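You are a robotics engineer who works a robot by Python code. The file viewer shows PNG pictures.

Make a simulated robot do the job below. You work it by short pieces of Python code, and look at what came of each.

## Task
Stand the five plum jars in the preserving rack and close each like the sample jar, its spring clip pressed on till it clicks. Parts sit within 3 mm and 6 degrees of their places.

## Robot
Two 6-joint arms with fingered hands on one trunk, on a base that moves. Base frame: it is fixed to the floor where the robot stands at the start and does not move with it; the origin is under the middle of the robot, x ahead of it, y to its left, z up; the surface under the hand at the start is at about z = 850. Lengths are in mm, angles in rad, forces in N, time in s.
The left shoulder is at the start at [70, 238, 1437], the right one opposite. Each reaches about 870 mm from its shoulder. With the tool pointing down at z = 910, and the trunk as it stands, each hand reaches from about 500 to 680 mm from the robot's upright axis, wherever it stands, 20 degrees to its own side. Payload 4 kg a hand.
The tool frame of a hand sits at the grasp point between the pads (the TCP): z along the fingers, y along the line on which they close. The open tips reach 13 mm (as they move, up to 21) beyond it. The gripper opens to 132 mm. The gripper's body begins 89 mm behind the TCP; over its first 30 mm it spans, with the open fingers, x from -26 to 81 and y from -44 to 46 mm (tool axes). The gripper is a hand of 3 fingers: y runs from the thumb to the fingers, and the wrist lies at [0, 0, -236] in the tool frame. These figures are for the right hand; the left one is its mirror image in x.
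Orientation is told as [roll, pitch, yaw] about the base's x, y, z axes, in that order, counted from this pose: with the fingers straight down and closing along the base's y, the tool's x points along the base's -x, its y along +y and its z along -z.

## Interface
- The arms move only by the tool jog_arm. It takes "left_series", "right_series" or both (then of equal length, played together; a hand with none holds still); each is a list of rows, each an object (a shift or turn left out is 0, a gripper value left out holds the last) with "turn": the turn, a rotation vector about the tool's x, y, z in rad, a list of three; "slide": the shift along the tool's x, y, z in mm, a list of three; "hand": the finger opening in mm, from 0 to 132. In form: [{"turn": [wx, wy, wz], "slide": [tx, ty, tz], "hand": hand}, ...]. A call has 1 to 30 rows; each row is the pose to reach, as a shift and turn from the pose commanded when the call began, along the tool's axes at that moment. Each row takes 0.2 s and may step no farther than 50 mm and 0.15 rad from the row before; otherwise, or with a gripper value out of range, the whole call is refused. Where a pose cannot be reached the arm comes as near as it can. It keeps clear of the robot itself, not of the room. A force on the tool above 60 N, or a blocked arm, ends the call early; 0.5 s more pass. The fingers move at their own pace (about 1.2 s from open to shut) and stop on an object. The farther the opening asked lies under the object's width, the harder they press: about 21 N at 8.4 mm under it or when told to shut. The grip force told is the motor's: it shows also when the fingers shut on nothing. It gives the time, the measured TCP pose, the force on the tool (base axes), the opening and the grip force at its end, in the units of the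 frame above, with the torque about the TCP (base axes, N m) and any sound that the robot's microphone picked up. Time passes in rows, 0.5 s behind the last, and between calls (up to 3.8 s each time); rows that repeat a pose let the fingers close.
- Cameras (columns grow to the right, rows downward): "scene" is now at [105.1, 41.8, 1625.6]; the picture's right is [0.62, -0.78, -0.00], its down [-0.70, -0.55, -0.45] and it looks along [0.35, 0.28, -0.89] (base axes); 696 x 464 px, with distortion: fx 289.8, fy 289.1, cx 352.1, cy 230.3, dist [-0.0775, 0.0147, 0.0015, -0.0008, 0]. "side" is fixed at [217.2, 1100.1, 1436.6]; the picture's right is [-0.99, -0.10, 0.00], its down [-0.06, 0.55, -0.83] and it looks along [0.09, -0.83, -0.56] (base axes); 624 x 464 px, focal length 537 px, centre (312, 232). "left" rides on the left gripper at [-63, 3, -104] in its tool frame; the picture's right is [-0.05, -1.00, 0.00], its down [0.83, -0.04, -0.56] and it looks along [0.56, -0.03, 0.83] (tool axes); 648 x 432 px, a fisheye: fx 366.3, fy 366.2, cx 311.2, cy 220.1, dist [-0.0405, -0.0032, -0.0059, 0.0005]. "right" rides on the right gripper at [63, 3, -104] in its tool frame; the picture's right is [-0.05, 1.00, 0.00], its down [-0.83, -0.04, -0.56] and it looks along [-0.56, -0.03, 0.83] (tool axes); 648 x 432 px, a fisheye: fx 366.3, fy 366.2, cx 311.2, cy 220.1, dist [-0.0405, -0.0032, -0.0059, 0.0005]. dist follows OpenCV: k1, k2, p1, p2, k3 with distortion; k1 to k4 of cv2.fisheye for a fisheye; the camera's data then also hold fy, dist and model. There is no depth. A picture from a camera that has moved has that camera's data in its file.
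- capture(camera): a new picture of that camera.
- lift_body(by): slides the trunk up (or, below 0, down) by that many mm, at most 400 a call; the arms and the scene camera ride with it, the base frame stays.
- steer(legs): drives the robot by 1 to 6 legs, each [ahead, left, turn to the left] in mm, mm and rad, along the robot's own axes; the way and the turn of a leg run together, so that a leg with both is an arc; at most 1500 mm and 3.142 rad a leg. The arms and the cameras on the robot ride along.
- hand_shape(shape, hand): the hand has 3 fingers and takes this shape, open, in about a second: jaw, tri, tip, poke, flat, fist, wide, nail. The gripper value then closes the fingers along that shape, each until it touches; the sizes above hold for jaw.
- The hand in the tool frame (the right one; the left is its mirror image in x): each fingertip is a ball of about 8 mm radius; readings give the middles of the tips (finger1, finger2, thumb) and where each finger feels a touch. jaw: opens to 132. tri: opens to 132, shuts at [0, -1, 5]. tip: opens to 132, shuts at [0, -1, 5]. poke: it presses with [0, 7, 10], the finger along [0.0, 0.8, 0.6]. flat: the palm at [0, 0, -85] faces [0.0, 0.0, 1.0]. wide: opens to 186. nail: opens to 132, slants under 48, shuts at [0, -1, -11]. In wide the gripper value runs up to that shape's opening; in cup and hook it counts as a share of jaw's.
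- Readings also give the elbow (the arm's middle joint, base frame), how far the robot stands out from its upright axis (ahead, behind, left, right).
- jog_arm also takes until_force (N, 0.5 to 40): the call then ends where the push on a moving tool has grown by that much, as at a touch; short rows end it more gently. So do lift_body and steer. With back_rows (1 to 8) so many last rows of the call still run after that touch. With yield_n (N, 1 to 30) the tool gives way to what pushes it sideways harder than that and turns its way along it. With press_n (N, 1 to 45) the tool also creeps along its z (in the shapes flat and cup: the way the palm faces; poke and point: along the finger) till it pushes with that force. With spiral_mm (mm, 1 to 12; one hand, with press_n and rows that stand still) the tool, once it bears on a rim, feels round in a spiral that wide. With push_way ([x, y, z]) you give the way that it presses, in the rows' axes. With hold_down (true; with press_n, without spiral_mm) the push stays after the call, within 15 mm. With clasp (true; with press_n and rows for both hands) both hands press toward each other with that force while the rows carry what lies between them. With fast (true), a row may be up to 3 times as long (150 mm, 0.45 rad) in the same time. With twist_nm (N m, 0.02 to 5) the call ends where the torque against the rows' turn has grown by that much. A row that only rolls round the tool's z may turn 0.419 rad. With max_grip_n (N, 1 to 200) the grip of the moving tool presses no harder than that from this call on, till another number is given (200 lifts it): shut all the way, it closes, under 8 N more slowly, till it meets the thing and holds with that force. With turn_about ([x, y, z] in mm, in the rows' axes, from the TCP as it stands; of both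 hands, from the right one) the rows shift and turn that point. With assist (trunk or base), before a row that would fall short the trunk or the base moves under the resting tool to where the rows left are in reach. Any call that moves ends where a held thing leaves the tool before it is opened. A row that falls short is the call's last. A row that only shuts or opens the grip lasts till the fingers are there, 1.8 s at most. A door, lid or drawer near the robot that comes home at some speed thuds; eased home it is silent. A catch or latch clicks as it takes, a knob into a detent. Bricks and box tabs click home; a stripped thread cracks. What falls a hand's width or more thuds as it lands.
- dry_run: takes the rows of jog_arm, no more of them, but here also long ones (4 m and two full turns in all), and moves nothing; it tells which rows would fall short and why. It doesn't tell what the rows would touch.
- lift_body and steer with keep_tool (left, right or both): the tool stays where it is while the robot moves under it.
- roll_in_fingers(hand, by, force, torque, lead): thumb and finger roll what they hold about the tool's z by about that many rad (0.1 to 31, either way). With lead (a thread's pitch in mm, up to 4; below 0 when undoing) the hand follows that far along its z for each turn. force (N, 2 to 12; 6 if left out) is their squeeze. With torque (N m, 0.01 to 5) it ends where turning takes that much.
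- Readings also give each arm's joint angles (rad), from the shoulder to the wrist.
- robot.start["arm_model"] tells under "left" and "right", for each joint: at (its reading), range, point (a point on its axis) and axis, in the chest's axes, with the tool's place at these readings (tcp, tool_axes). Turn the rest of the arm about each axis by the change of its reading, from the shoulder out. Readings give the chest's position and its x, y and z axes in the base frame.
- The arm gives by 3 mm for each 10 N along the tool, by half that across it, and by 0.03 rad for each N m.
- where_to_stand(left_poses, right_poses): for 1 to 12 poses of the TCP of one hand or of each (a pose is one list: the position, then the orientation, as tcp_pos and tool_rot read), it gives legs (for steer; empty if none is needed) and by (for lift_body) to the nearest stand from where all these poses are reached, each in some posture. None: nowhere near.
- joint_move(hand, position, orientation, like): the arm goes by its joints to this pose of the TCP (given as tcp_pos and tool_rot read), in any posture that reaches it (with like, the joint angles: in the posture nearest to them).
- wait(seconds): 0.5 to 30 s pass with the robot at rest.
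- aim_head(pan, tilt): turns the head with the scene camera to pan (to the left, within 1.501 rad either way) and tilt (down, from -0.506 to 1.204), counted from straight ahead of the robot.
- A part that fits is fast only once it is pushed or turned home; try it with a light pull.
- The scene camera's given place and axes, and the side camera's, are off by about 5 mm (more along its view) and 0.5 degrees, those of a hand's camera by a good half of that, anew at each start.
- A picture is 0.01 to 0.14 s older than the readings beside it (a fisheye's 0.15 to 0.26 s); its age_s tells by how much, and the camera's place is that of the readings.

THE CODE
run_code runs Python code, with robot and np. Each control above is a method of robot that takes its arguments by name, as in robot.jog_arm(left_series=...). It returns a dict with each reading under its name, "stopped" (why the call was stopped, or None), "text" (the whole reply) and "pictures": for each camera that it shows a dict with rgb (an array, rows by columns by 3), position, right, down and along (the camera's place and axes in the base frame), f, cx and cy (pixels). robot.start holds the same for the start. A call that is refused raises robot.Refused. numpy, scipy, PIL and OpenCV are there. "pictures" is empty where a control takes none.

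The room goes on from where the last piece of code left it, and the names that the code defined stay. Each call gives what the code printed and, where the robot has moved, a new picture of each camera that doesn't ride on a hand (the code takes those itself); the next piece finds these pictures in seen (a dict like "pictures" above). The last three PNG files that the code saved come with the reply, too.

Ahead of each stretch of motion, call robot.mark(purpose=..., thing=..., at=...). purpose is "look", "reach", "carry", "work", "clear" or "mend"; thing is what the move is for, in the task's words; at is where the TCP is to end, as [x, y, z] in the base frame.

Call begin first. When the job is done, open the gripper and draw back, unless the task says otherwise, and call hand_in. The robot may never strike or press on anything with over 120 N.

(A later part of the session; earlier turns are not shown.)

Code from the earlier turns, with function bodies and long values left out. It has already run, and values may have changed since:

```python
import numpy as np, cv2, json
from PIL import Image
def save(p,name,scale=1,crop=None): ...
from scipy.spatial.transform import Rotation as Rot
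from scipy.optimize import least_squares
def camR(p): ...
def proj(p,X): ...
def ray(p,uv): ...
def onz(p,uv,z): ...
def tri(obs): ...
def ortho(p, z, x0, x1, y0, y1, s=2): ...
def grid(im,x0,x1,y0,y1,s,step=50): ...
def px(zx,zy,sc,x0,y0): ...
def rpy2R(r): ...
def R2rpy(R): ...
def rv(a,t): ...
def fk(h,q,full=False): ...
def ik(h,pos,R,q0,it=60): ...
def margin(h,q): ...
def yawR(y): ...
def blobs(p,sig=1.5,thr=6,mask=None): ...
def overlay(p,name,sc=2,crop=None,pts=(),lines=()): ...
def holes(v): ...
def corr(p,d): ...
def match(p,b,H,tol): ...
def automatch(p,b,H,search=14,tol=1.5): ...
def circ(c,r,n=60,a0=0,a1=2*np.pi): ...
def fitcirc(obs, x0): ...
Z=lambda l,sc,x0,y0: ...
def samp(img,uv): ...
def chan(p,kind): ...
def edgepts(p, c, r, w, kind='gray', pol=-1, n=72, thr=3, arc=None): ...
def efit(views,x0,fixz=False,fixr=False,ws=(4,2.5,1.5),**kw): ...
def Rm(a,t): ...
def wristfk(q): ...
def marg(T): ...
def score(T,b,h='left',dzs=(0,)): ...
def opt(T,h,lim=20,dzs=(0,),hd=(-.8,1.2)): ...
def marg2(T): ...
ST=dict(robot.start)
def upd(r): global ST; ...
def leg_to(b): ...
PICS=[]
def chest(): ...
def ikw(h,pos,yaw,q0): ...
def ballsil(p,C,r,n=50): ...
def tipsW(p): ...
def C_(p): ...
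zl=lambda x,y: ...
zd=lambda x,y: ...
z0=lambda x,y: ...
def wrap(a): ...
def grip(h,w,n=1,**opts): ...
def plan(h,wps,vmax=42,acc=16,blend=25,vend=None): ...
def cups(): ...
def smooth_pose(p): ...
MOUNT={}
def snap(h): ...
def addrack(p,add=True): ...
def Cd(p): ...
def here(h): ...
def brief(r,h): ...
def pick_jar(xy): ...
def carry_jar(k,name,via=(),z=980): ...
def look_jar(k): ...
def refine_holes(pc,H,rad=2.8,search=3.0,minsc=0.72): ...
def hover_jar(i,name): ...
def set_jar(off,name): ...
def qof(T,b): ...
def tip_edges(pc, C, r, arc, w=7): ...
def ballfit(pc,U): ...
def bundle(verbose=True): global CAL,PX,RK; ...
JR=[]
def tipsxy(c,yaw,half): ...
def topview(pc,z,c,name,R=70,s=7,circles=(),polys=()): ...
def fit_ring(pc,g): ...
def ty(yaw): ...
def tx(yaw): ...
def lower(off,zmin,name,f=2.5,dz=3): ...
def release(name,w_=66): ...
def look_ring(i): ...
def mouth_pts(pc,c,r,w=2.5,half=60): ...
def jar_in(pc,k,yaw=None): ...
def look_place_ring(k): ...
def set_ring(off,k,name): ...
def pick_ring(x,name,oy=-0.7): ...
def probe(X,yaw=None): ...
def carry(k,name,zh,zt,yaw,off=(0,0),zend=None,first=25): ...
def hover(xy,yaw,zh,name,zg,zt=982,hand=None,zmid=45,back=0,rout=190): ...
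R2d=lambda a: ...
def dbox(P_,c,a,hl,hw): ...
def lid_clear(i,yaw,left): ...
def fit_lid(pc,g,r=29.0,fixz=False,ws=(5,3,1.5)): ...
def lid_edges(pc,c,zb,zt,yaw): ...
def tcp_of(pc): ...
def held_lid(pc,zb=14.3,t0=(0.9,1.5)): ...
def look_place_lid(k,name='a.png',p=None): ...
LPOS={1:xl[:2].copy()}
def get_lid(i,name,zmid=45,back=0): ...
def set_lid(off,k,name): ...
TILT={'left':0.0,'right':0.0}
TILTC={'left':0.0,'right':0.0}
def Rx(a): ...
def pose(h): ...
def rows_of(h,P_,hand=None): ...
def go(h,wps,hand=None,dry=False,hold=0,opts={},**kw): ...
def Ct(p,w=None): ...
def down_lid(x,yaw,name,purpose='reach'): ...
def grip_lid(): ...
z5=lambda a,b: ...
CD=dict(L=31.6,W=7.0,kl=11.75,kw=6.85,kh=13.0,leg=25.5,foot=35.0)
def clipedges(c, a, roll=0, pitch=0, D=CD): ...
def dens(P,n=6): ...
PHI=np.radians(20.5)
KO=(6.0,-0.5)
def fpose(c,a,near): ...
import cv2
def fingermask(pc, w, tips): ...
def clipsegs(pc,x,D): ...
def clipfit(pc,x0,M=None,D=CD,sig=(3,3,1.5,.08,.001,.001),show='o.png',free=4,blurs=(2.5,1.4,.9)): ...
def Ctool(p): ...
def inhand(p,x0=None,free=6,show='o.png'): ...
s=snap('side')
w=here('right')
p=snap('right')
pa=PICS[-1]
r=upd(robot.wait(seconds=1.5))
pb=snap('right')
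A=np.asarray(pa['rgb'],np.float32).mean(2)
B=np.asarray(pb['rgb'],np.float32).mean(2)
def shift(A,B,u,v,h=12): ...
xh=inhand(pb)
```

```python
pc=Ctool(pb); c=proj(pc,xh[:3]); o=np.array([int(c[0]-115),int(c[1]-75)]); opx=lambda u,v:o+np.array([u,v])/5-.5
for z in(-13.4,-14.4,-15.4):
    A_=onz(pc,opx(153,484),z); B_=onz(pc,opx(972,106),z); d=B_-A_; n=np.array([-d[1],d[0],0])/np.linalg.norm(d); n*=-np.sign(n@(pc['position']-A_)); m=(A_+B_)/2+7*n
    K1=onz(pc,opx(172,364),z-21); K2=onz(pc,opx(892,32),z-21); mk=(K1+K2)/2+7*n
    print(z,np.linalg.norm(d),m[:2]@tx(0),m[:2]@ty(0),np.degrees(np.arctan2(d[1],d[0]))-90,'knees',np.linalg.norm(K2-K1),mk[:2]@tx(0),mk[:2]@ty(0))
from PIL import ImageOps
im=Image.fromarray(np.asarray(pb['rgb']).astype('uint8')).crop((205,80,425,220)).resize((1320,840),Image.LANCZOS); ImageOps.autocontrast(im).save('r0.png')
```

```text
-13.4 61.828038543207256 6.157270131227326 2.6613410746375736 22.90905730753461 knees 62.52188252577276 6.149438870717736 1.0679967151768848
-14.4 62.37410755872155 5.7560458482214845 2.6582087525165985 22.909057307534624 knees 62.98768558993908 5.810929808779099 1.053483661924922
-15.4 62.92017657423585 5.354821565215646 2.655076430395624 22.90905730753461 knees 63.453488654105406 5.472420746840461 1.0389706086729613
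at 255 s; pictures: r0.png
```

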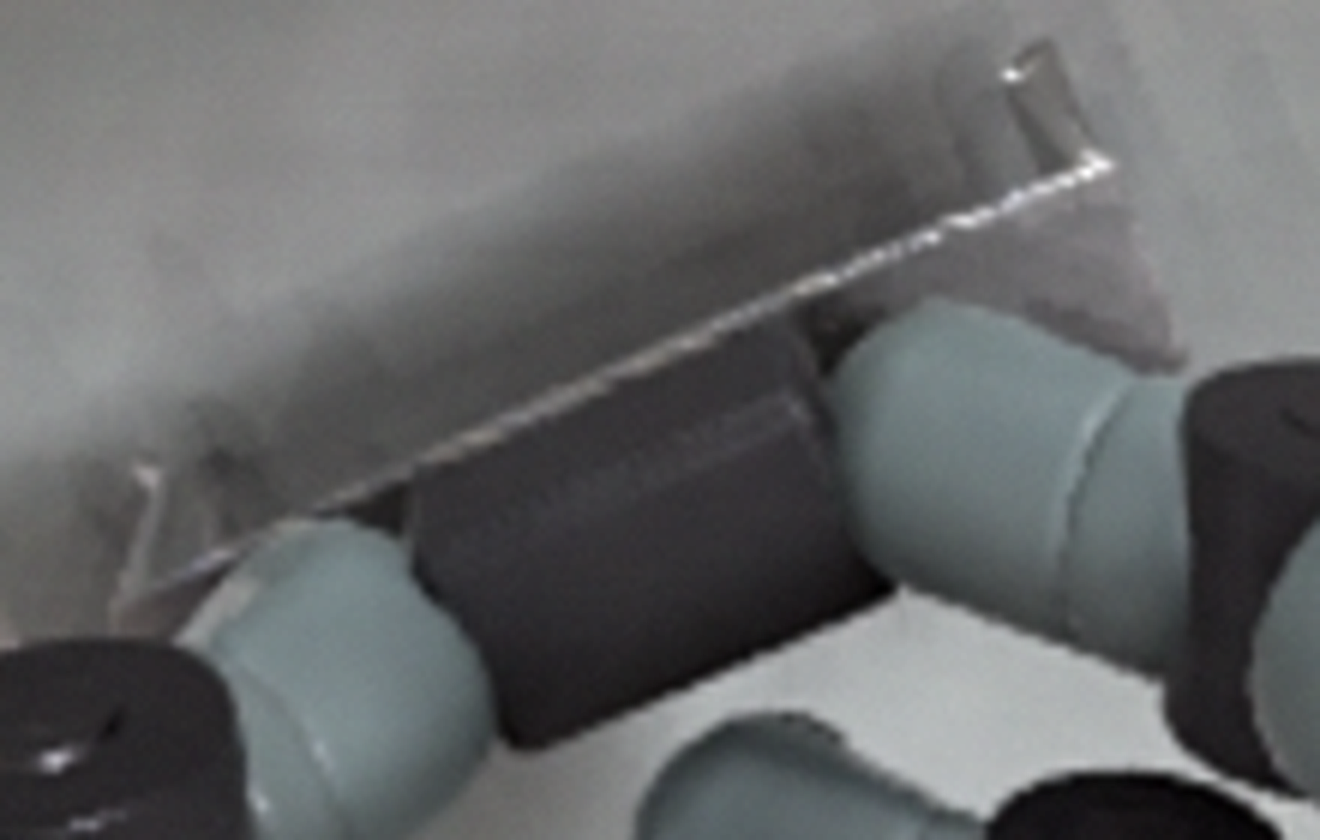

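```python
CD.update(L=31.2,kl=11.5)
TILT['right']=-0.06
YC=np.radians(110-90-22)
r=carry(1,'spring clip',996,1010,YC,off=(5.8,1.8),zend=965)
p=snap('right'); save(p,'r0.png',2); xh=inhand(p)
s=snap('side'); save(s,'s0.png',7,(180,175,335,320))
```

```text
t 260.3 pos [385.9 469.8 994.4] rot [0.057, 0.002, -0.03] F [0.5, 1.0, 0.0] T [-0.03, 0.04, 0.01] w 15.7 g 9.1 stop:  [] [[9.7, 13.1, 4.8], None, [1.7, -9.6, 4.5]]
   miss [-0.08  0.3  -1.6 ]
in hand: tx,ty 6.0 2.91 z -14.27 phi,roll,pitch [21.18 -3.21 -0.61]
at 260 s; pictures: scene, side, r0.png, o.png, s0.png
```

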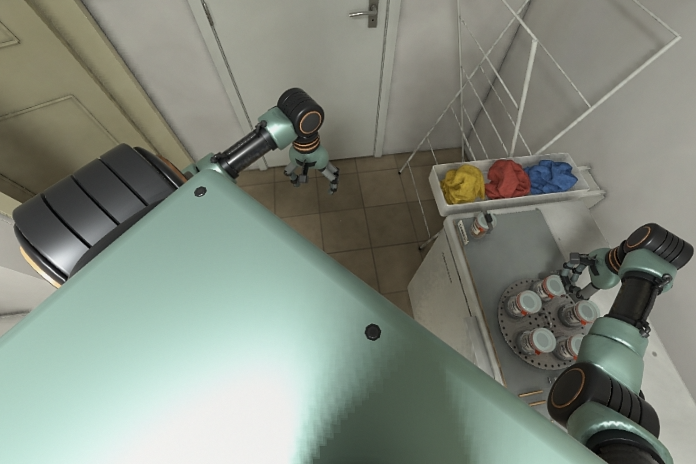

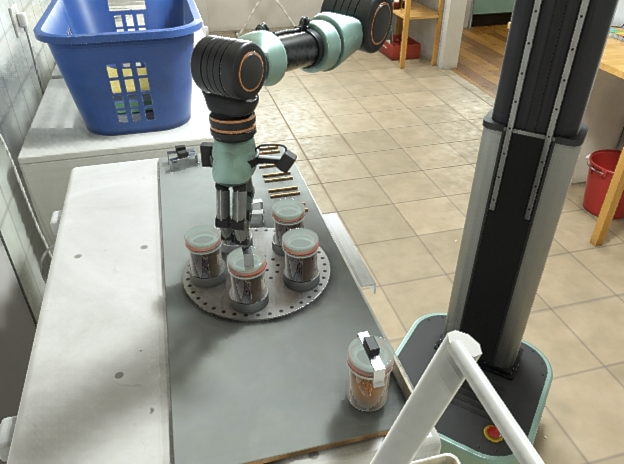

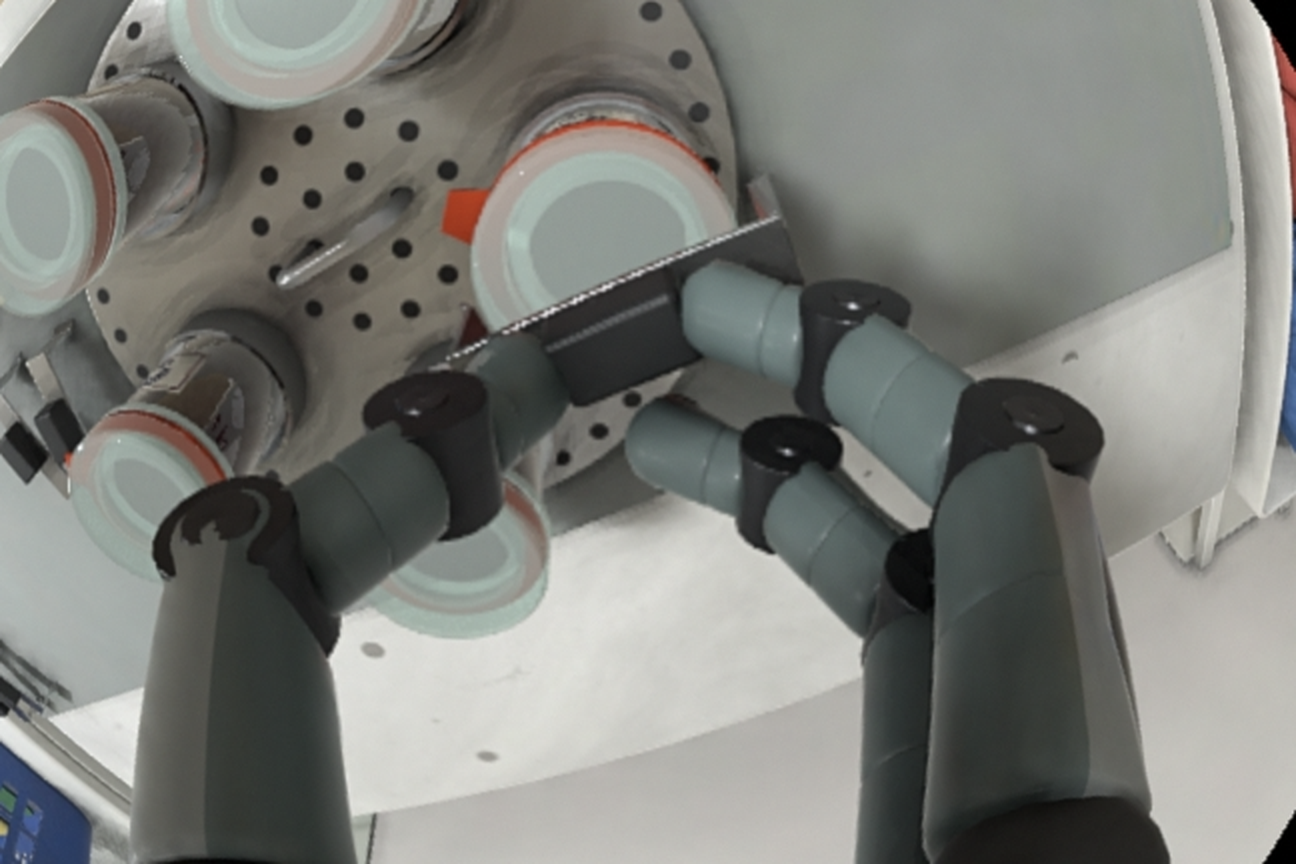

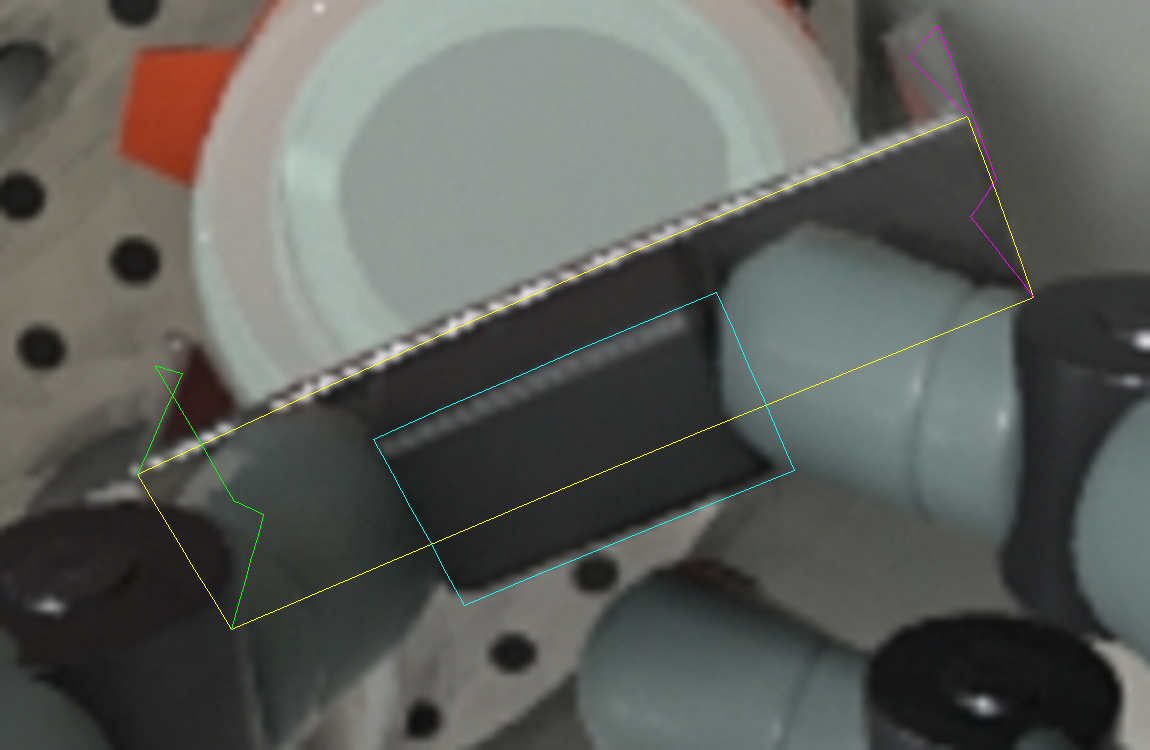

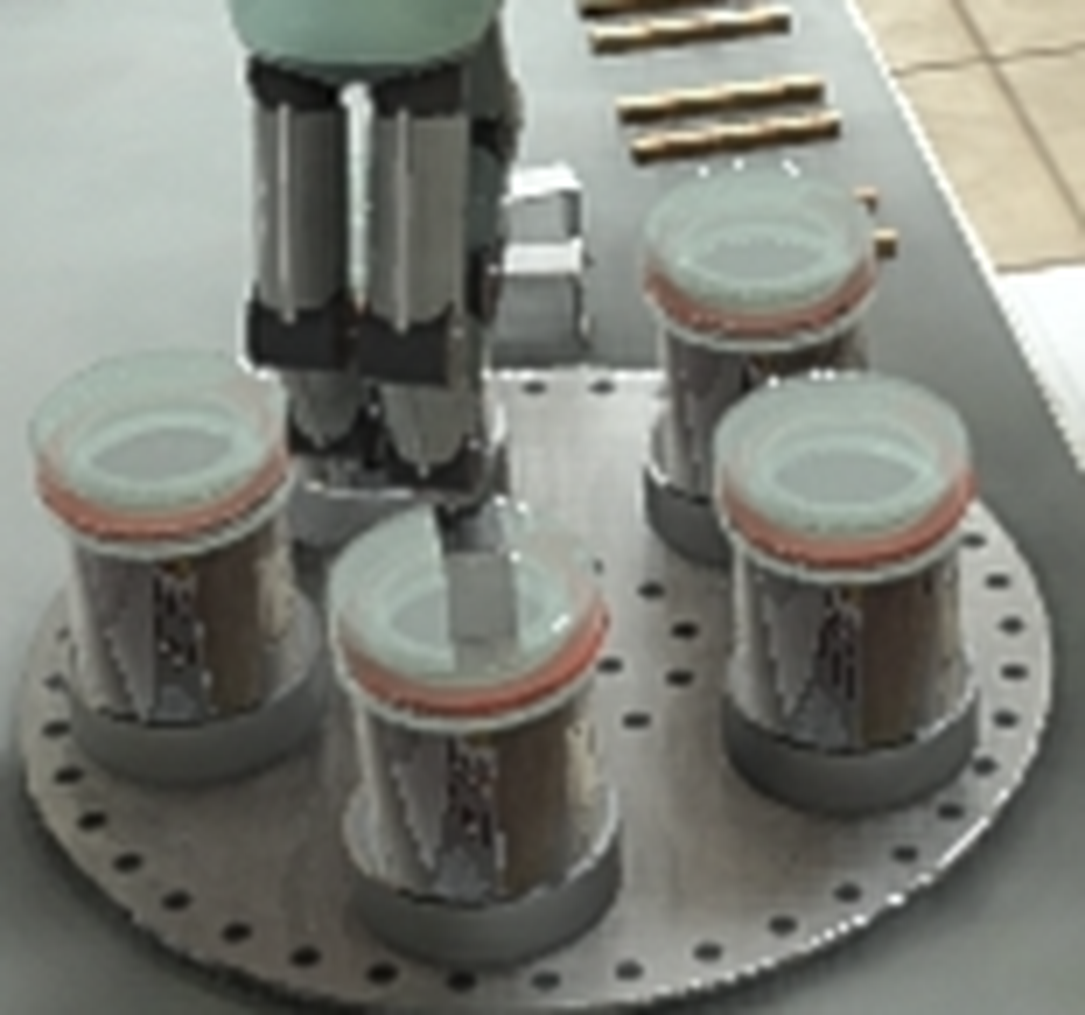

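```python
print(ST['right_fingertips'])
addrack(p,False); pd=Cd(p); T_,Rt=tcp_of(pd); print('tcp by rack',T_,R2rpy(Rt),'cmd',here('right'))
th=np.linspace(0,2*np.pi,100); ring=lambda c,r,z:np.c_[c[0]+r*np.cos(th),c[1]+r*np.sin(th),np.full(100,z)]
def toworld(xh,T_,Rt):
    Rw=Rt@(yawR(0)@Rx(TILTC['right'])).T
    return np.r_[T_+Rw@xh[:3],Rot.from_matrix(Rw@Rot.from_euler('xyz',[xh[4],xh[5],xh[3]]).as_matrix()).as_euler('xyz')[[2,0,1]]]
xw=toworld(xh,T_,Rt); print(xw[:3],np.degrees(xw[3:]),LPOS[1])
E=clipedges(xw[:3],*xw[3:])
overlay(pd,'o.png',5,(200,40,420,220),lines=[proj(pd,ring(LPOS[1],29.2,950)),proj(pd,ring(LPOS[1],29.2,938)),proj(pd,dens(E[3])),proj(pd,dens(E[4]))])
save(p,'r0.png',5,(200,40,420,220))
```

```text
[[12.6, 17.7, 5.5], [-12.7, 7.6, 3.3], [0.2, -15.7, 4.5]]
holes 23 pose fix [ 0.68 -0.78 -0.52] [ 0.02 -0.01 -0.02]
tcp by rack [385.16 469.77 994.87] [ 0.06  0.   -0.03] cmd [385.96 469.58 995.6   -0.03]
[379.24 472.8  980.59] [109.53  -3.07  -0.45] [381.16 471.04]
at 260 s; pictures: o.png, r0.png
```

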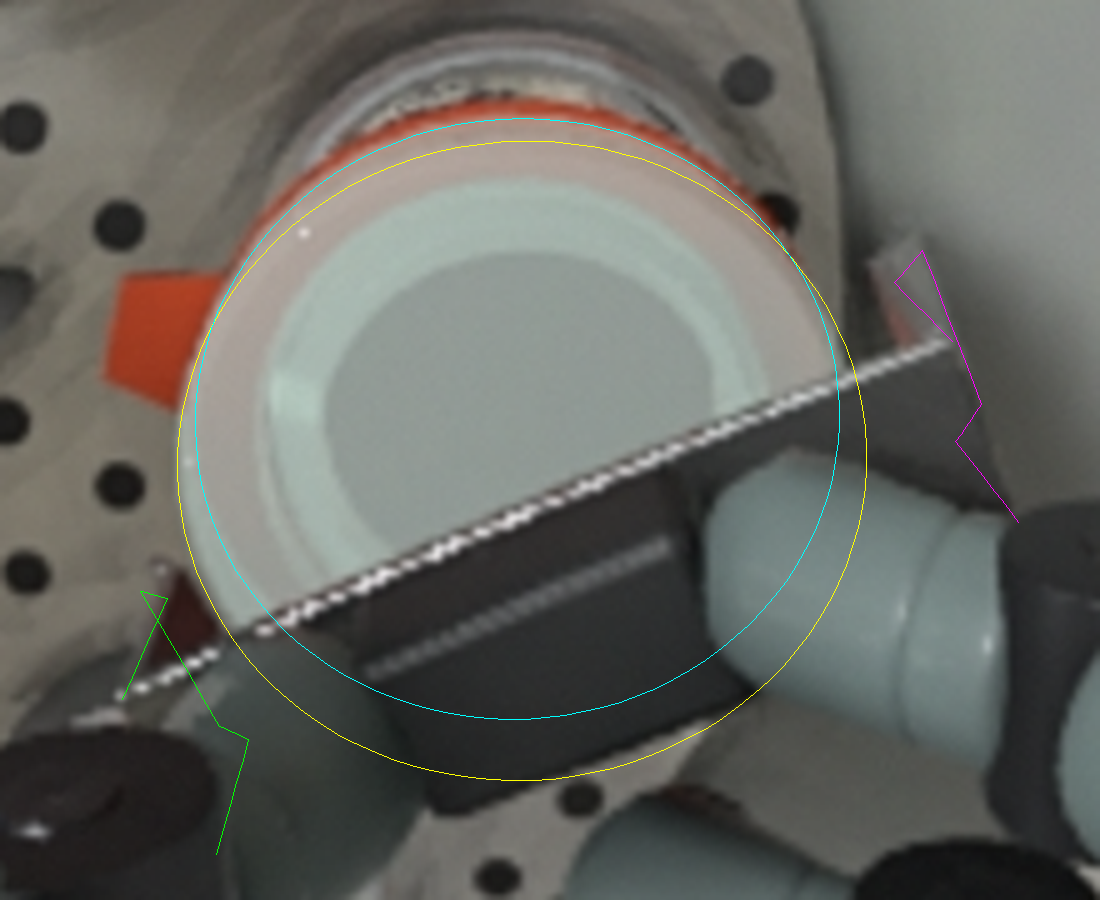

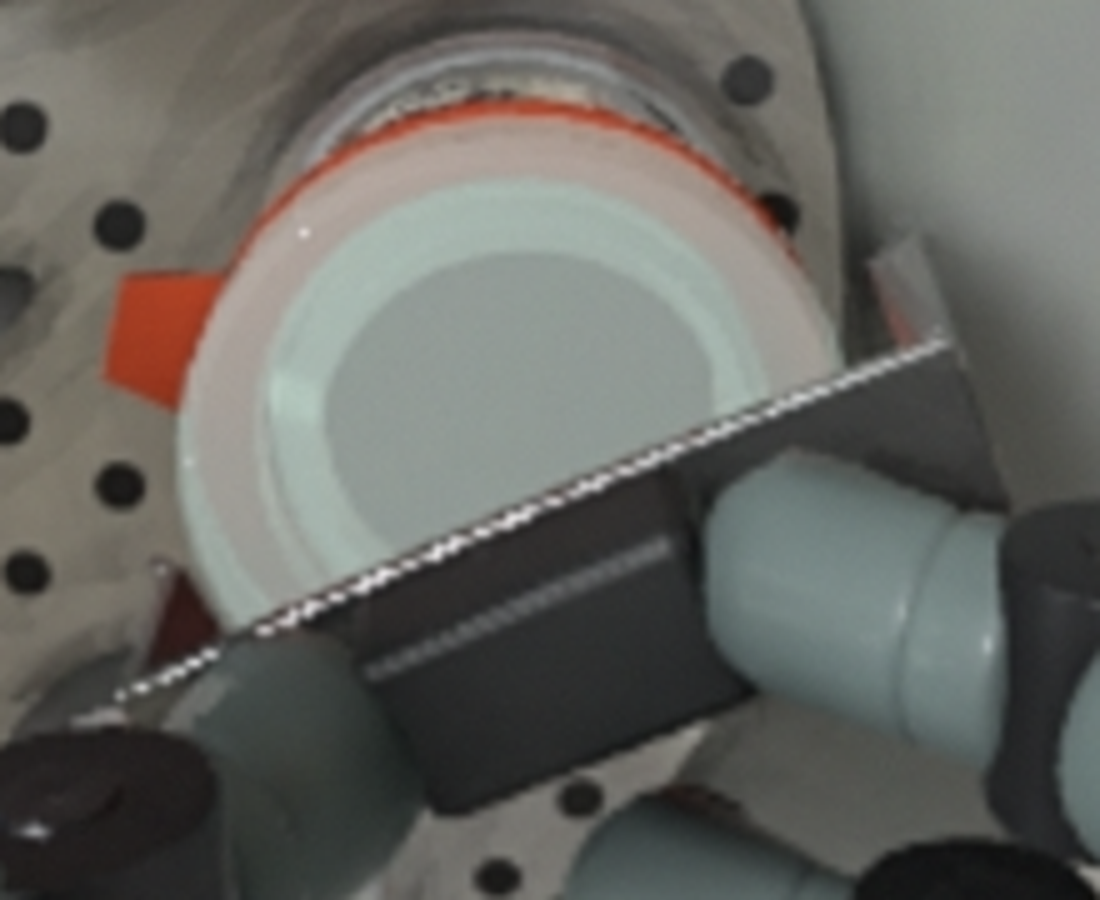

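```python
idx=[i for i,q in enumerate(PICS) if q['cam']=='right'][-6:]; print(idx,[PICS[i]['tcp'] for i in idx])
def zoom(p,name,crop=(205,70,425,220),s=6):
    a=np.asarray(p['rgb']).astype(float)[crop[1]:crop[3],crop[0]:crop[2]]; lo,hi=np.percentile(a,[.5,99]); a=np.clip((a-lo)/(hi-lo),0,1)**.7*255
    Image.fromarray(a.astype('uint8')).resize(((crop[2]-crop[0])*s,(crop[3]-crop[1])*s),Image.BICUBIC).save(name)
zoom(PICS[idx[2]],'z0.png'); zoom(PICS[idx[-1]],'z1.png')
```

```text
[100, 101, 102, 104, 105, 106] [array([587. , 135.7, 903.3]), array([586.9, 135.4, 900.9]), array([586.3, 135.6, 900.8]), array([587.1, 135.3, 914.4]), array([587. , 135.4, 914.2]), array([385.9, 469.8, 994.4])]
at 260 s; pictures: z0.png, z1.png
```

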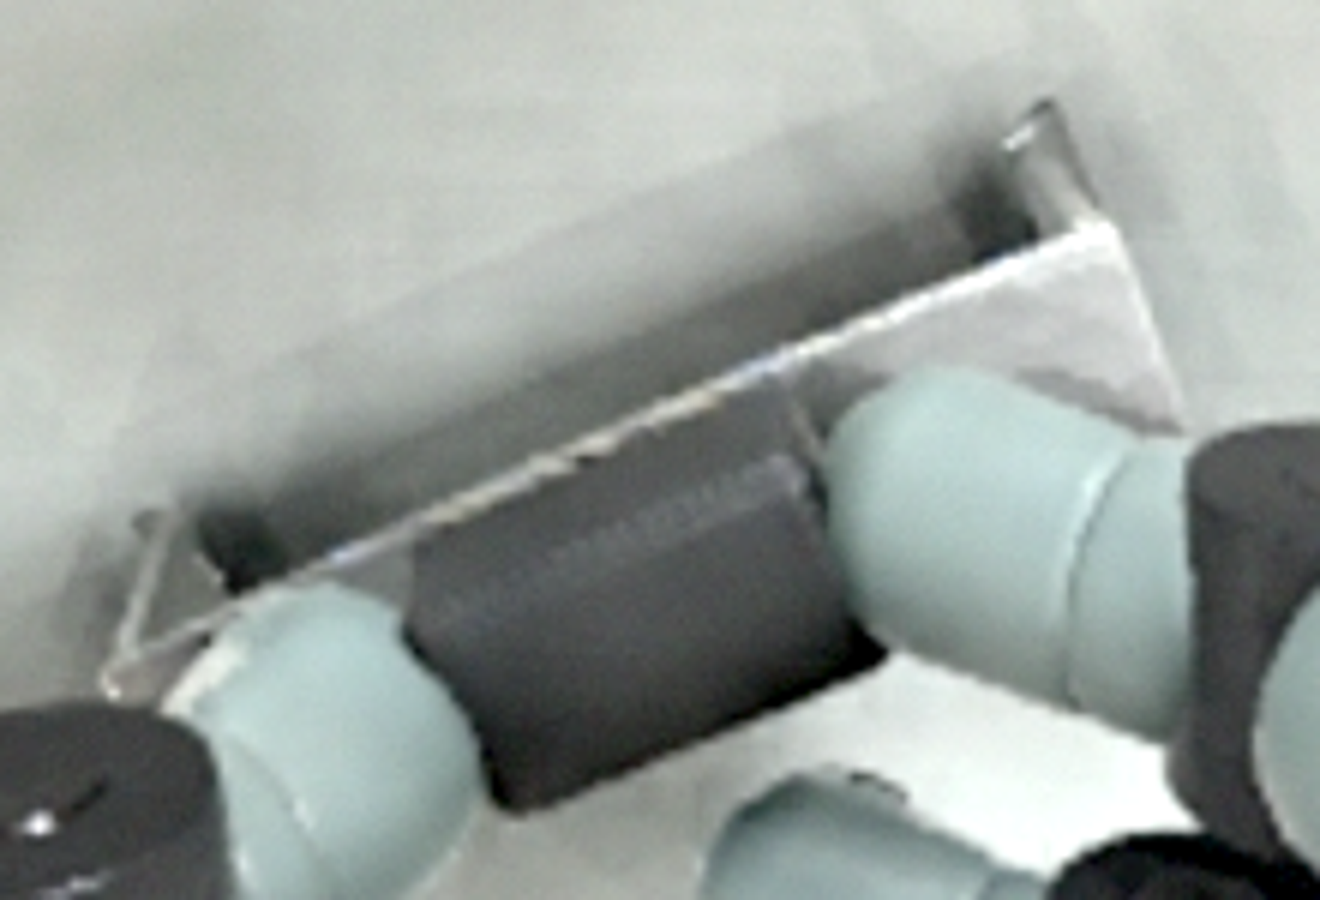

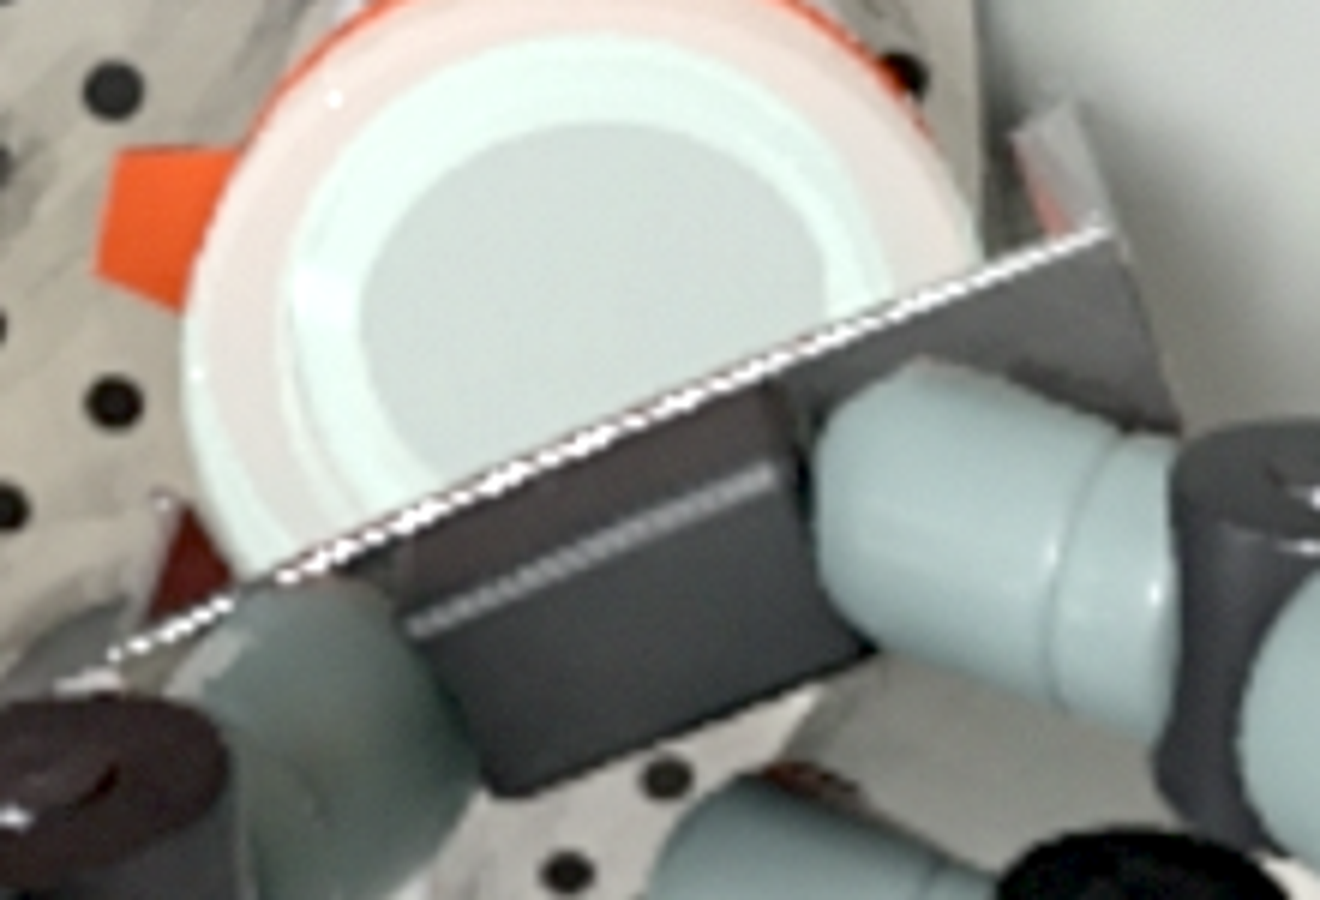

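```python
zp=lambda L,crop=(205,70),s=6:np.array(crop)+np.array(L,float)/s-.5
U0=zp([(105,672),(1112,222),(180,508),(1005,148),(138,515),(1050,98),(508,815),(793,462)])
U1=zp([(108,657),(1115,228),(188,497),(1012,135),(155,492),(1072,95),(497,803),(772,472)])
def cpts(d):
    L,Lk,zk,Lf,zf,kl,kh=d; return np.array([[-L,7,-.3],[L,7,-.3],[-Lk,7,-zk],[Lk,7,-zk],[-Lf,7,-zf],[Lf,7,-zf],[-kl,-6.2,kh],[kl-.6,6,kh]])
Tf=lambda x,P:P@Rot.from_euler('xyz',[x[4],x[5],x[3]]).as_matrix().T+x[:3]
t_=TILTC['right']; TILTC['right']=-0.037; pc0=Ctool(PICS[102]); TILTC['right']=t_
d0=np.array([31.2,29.5,21,35,26,11,12])
f=lambda v:np.r_[(proj(pc0,Tf(np.r_[v[:2],-14.3,v[2],0,0],cpts(v[3:])))-U0).ravel(),(v[3:]-d0)/3]
s_=least_squares(f,np.r_[-6,2,np.pi/2+PHI,d0]); DIM=s_.x[3:]; print(s_.x,np.degrees(s_.x[2])-90,s_.fun[:16])
def ptfit(p,U,ok=None):
    pc=Ctool(p); ok=list(range(8)) if ok is None else ok; x0=np.r_[-6,2,-14.3,np.pi/2+PHI,0,0]
    s=least_squares(lambda x:np.r_[(proj(pc,Tf(x,cpts(DIM)[ok]))-U).ravel()/.8,(x[2]+14.3)/1,x[4:]/.08],x0); x=s.x
    k=Tf(x,np.array([[0,0,-DIM[2]]]))[0]
    print('band tx,ty',np.round([x[:2]@tx(0),x[:2]@ty(0)],2),'z',round(x[2],1),'phi,roll,pitch',np.degrees([x[3]-np.pi/2,x[4],x[5]]),'knee',np.round([k[:2]@tx(0),k[:2]@ty(0)],2),'res',np.abs(s.fun[:2*len(ok)]).max()); return x
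xh=ptfit(p,U1); xw=toworld(xh,T_,Rt); print(xw[:3],np.degrees(xw[3:]),'knees',Tf(xw,np.array([[0,0,-DIM[2]]])),LPOS[1],JR[1])
for r0,z0 in((16.8,944),(21.5,948)):
    e=efit([pd],[*LPOS[1],z0,r0],fixz=True,ws=(2,1.2),pol=(1 if r0<20 else 0),thr=1,arc=(130,270),n=50); print(e,efit.q)
```

```text
[-5.92  2.05  1.96 31.83 29.78 21.52 34.36 26.46 11.4  11.72] 22.058666209182746 [-0.26 -0.27 -0.12  0.04  0.71  0.83 -0.06 -0.76  0.23 -0.41  0.58  0.4  -0.48 -0.13 -0.29  0.25]
band tx,ty [5.98 2.15] z -14.7 phi,roll,pitch [22.14  0.1  -3.78] knee [6.55 3.45] res 1.4584166956153766
[379.23 472.04 980.2 ] [110.48   0.23  -3.62] knees [[378.67 473.28 958.73]] [381.16 471.04] [380.25 471.51 932.23  29.41]
[380.31 471.4  944.    17.72] (47, 50)
[380.98 468.99 948.    20.15] (24, 37)
at 260 s; pictures: none, as the robot has not moved
```

```python
w=here('right'); TILT['right']=0.0
c=w[:2]+np.array([1.3,.2]); robot.mark(purpose='work',thing='spring clip',at=[c[0],c[1],964])
r=go('right',[[c[0],c[1],w[2]-2,w[3]-.005],[c[0],c[1],962,w[3]-.005]],vmax=3,acc=1.5,vend=1.5,blend=1,opts=dict(until_force=7)); print(r['right_fingertips']); print(r['text'])
p=snap('right'); zoom(p,'z1.png')
s=snap('side'); save(s,'s0.png',10,(200,205,300,315))
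```

```text
t 263.5 pos [386.  469.1 969.9] rot [-0.004, 0.003, -0.037] F [-1.0, -0.1, 1.5] T [-0.01, 0.02, -0.03] w 15.1 g 7.6 stop: stopped in row 14 (right hand): the force on the tool changed by as much as ['heard: snap'] [[9.0, 13.7, 5.4], None, [2.6, -11.0, 3.7]]
[[12.6, 17.7, 5.5], [-11.2, 9.3, 2.9], [0.2, -15.7, 4.5]]
t: 263.5
left_tcp_pos: [-301.2, 567.8, 1050.1]
left_tool_rot: [-0.004, -0.004, -1.473]
left_ft_force: [0.0, 0.1, 0.1]
left_wrist_torque: [0.02, 0.01, -0.03]
left_gripper_width: 76.0
left_grip_force: 0.0
left_shape: jaw
left_fingertips: [[-12.8, 45.4, 4.9], [12.1, 46.5, 5.6], [0.5, -47.2, 3.7]]
left_joint angles: [-0.072, 0.747, 0.0, 1.944, 0.761, -1.775, -0.775]
left_elbow: [-487.0, 312.7, 1245.6]
right_tcp_pos: [386.0, 469.1, 969.9]
right_tool_rot: [-0.004, 0.003, -0.037]
right_ft_force: [-1.0, -0.1, 1.5]
right_wrist_torque: [-0.01, 0.02, -0.03]
right_gripper_width: 15.1
right_grip_force: 7.6
right_shape: tip
right_fingertips: [[12.6, 17.7, 5.5], [-11.2, 9.3, 2.9], [0.2, -15.7, 4.5]]
right_touch: [[9.0, 13.7, 5.4], -, [2.6, -11.0, 3.7]]
right_joint angles: [0.641, 0.054, 0.0, 0.906, 0.045, -1.548, -0.44]
right_elbow: [239.4, 186.6, 1241.0]
right joints allow a turn about the tool's z of: [3.316, -2.443]
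trunk travel left (down, up): [-929.0, 11.0]
robot x, y, heading: [-114.1, 42.7, 1.127]
stands out: [659.0, 265.0, 532.0, 305.0]
chest position: [-111.6, 44.1, 1482.5]
chest axes: [[0.4303, 0.9027, -0.0023], [-0.9027, 0.4303, -0.001], [0.0001, 0.0025, 1.0]]
head pan, tilt: [0.67, 1.098]
heard: snap
stopped in row 14 (right hand): the force on the tool changed by as much as was asked; the commanded pose now lies on the row's line, as far along as the tool got
at 263 s; pictures: scene, side, z1.png, s0.png
```

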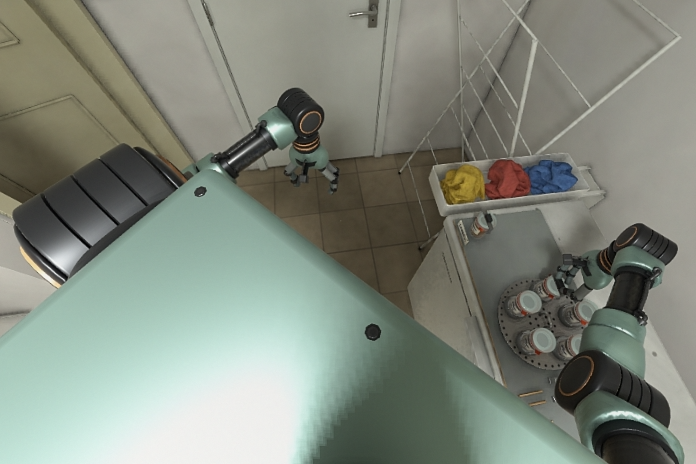

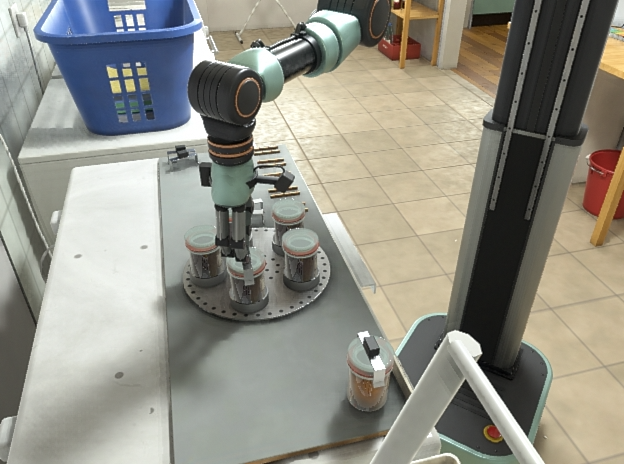

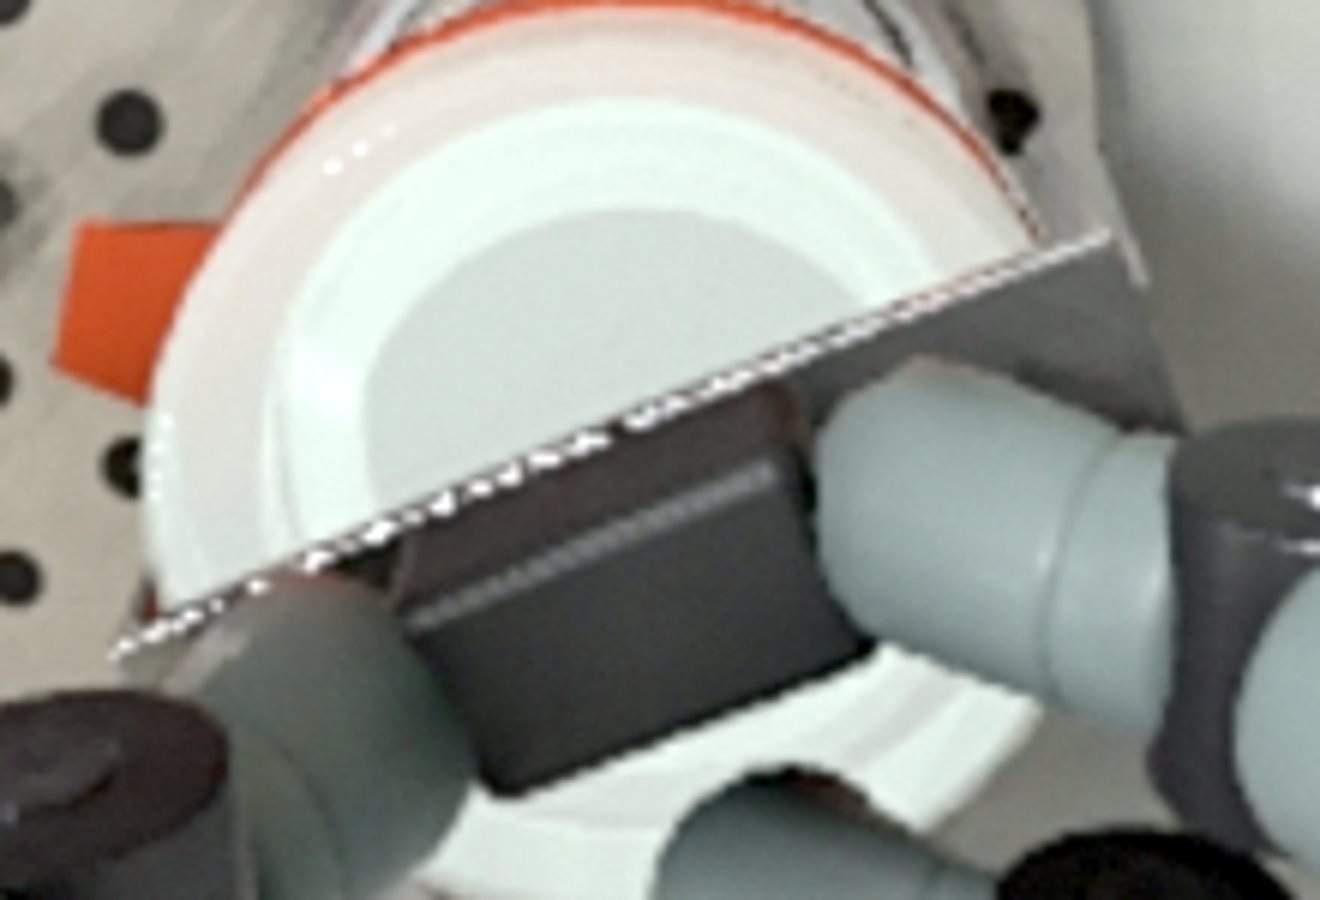

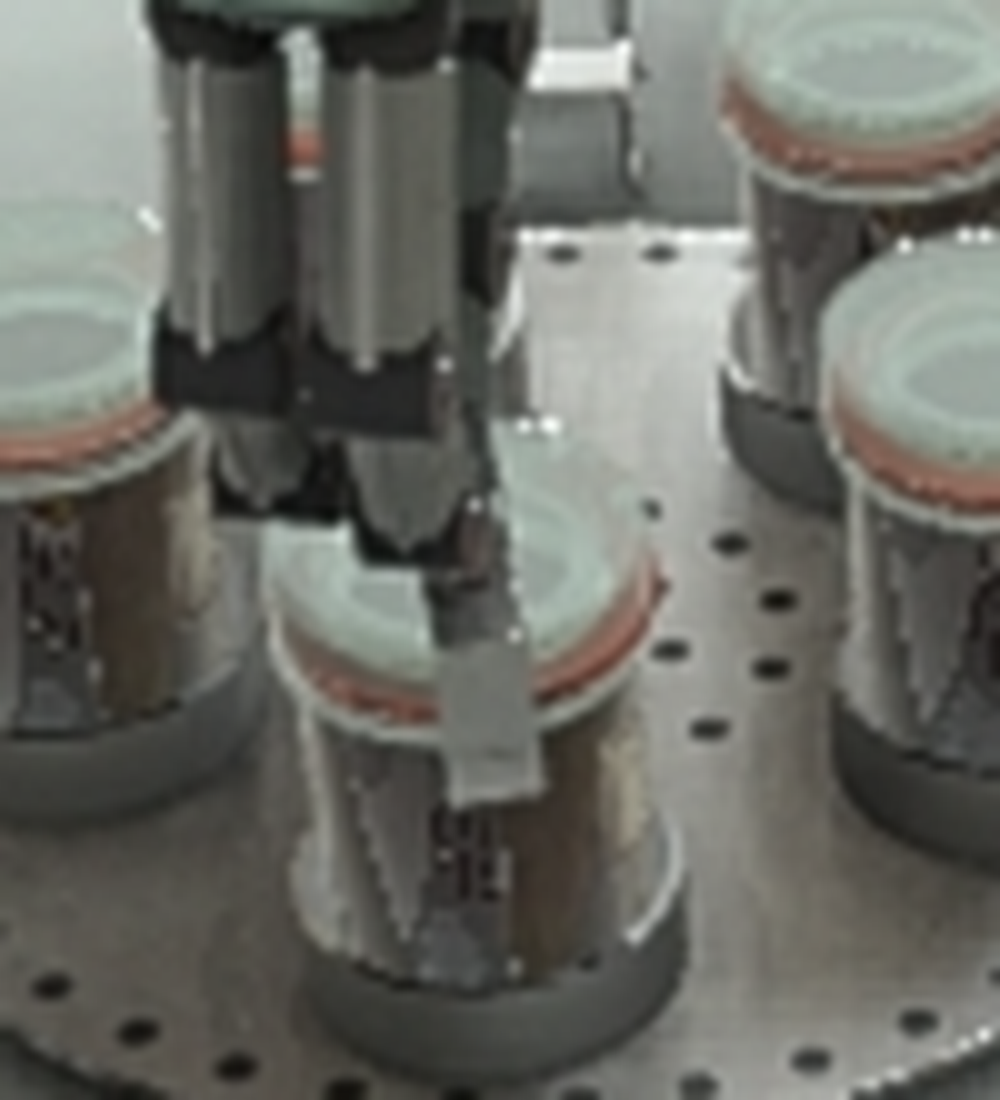

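```python
addrack(p,False); pd=Cd(p); T_,Rt=tcp_of(pd); print('tcp by rack',T_,R2rpy(Rt))
U=zp([(106,658),(1115,232),(499,801),(772,470)]); xh=ptfit(p,U,[0,1,6,7]); xw=toworld(xh,T_,Rt); print(xw[:3],np.degrees(xw[3:]))
sc_=C_(s)
def sview(c,z0,name,a=110):
    E=clipedges([c[0],c[1],z0],np.radians(a),D=dict(CD,L=31.8,leg=26.4,foot=34.4)); u=proj(sc_,np.array([c[0],c[1],z0-12]))
    overlay(sc_,name,14,(u[0]-32,u[1]-32,u[0]+32,u[1]+32),lines=[proj(sc_,dens(e)) for e in E if True][3:4]+[proj(sc_,ring(c,29.5,z0-20))])
    save(sc_,'p'+name,14,tuple(int(v) for v in(u[0]-32,u[1]-32,u[0]+32,u[1]+32)))
sview((191,634),944.6,'a.png'); sview((380.3,471.4),952.6,'b.png')
I=Image.new('RGB',(1792,896)); I.paste(Image.open('pa.png'),(0,0)); I.paste(Image.open('pb.png'),(896,0)); I.save('ab.png')
I=Image.new('RGB',(1792,896)); I.paste(Image.open('a.png'),(0,0)); I.paste(Image.open('b.png'),(896,0)); I.save('ab2.png')
save(p,'r0.png',2)
```

```text
holes 20 pose fix [ 1.51 -1.03  1.61] [0.   0.   0.04]
tcp by rack [387.13 469.94 968.31] [-0.    0.   -0.04]
band tx,ty [5.81 1.37] z -14.9 phi,roll,pitch [22.05  0.49 -0.95] knee [6.11 1.63] res 1.553465887183414
[381.32 471.49 953.39] [109.89   0.73  -0.87]
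at 263 s; pictures: ab.png, ab2.png, r0.png
```

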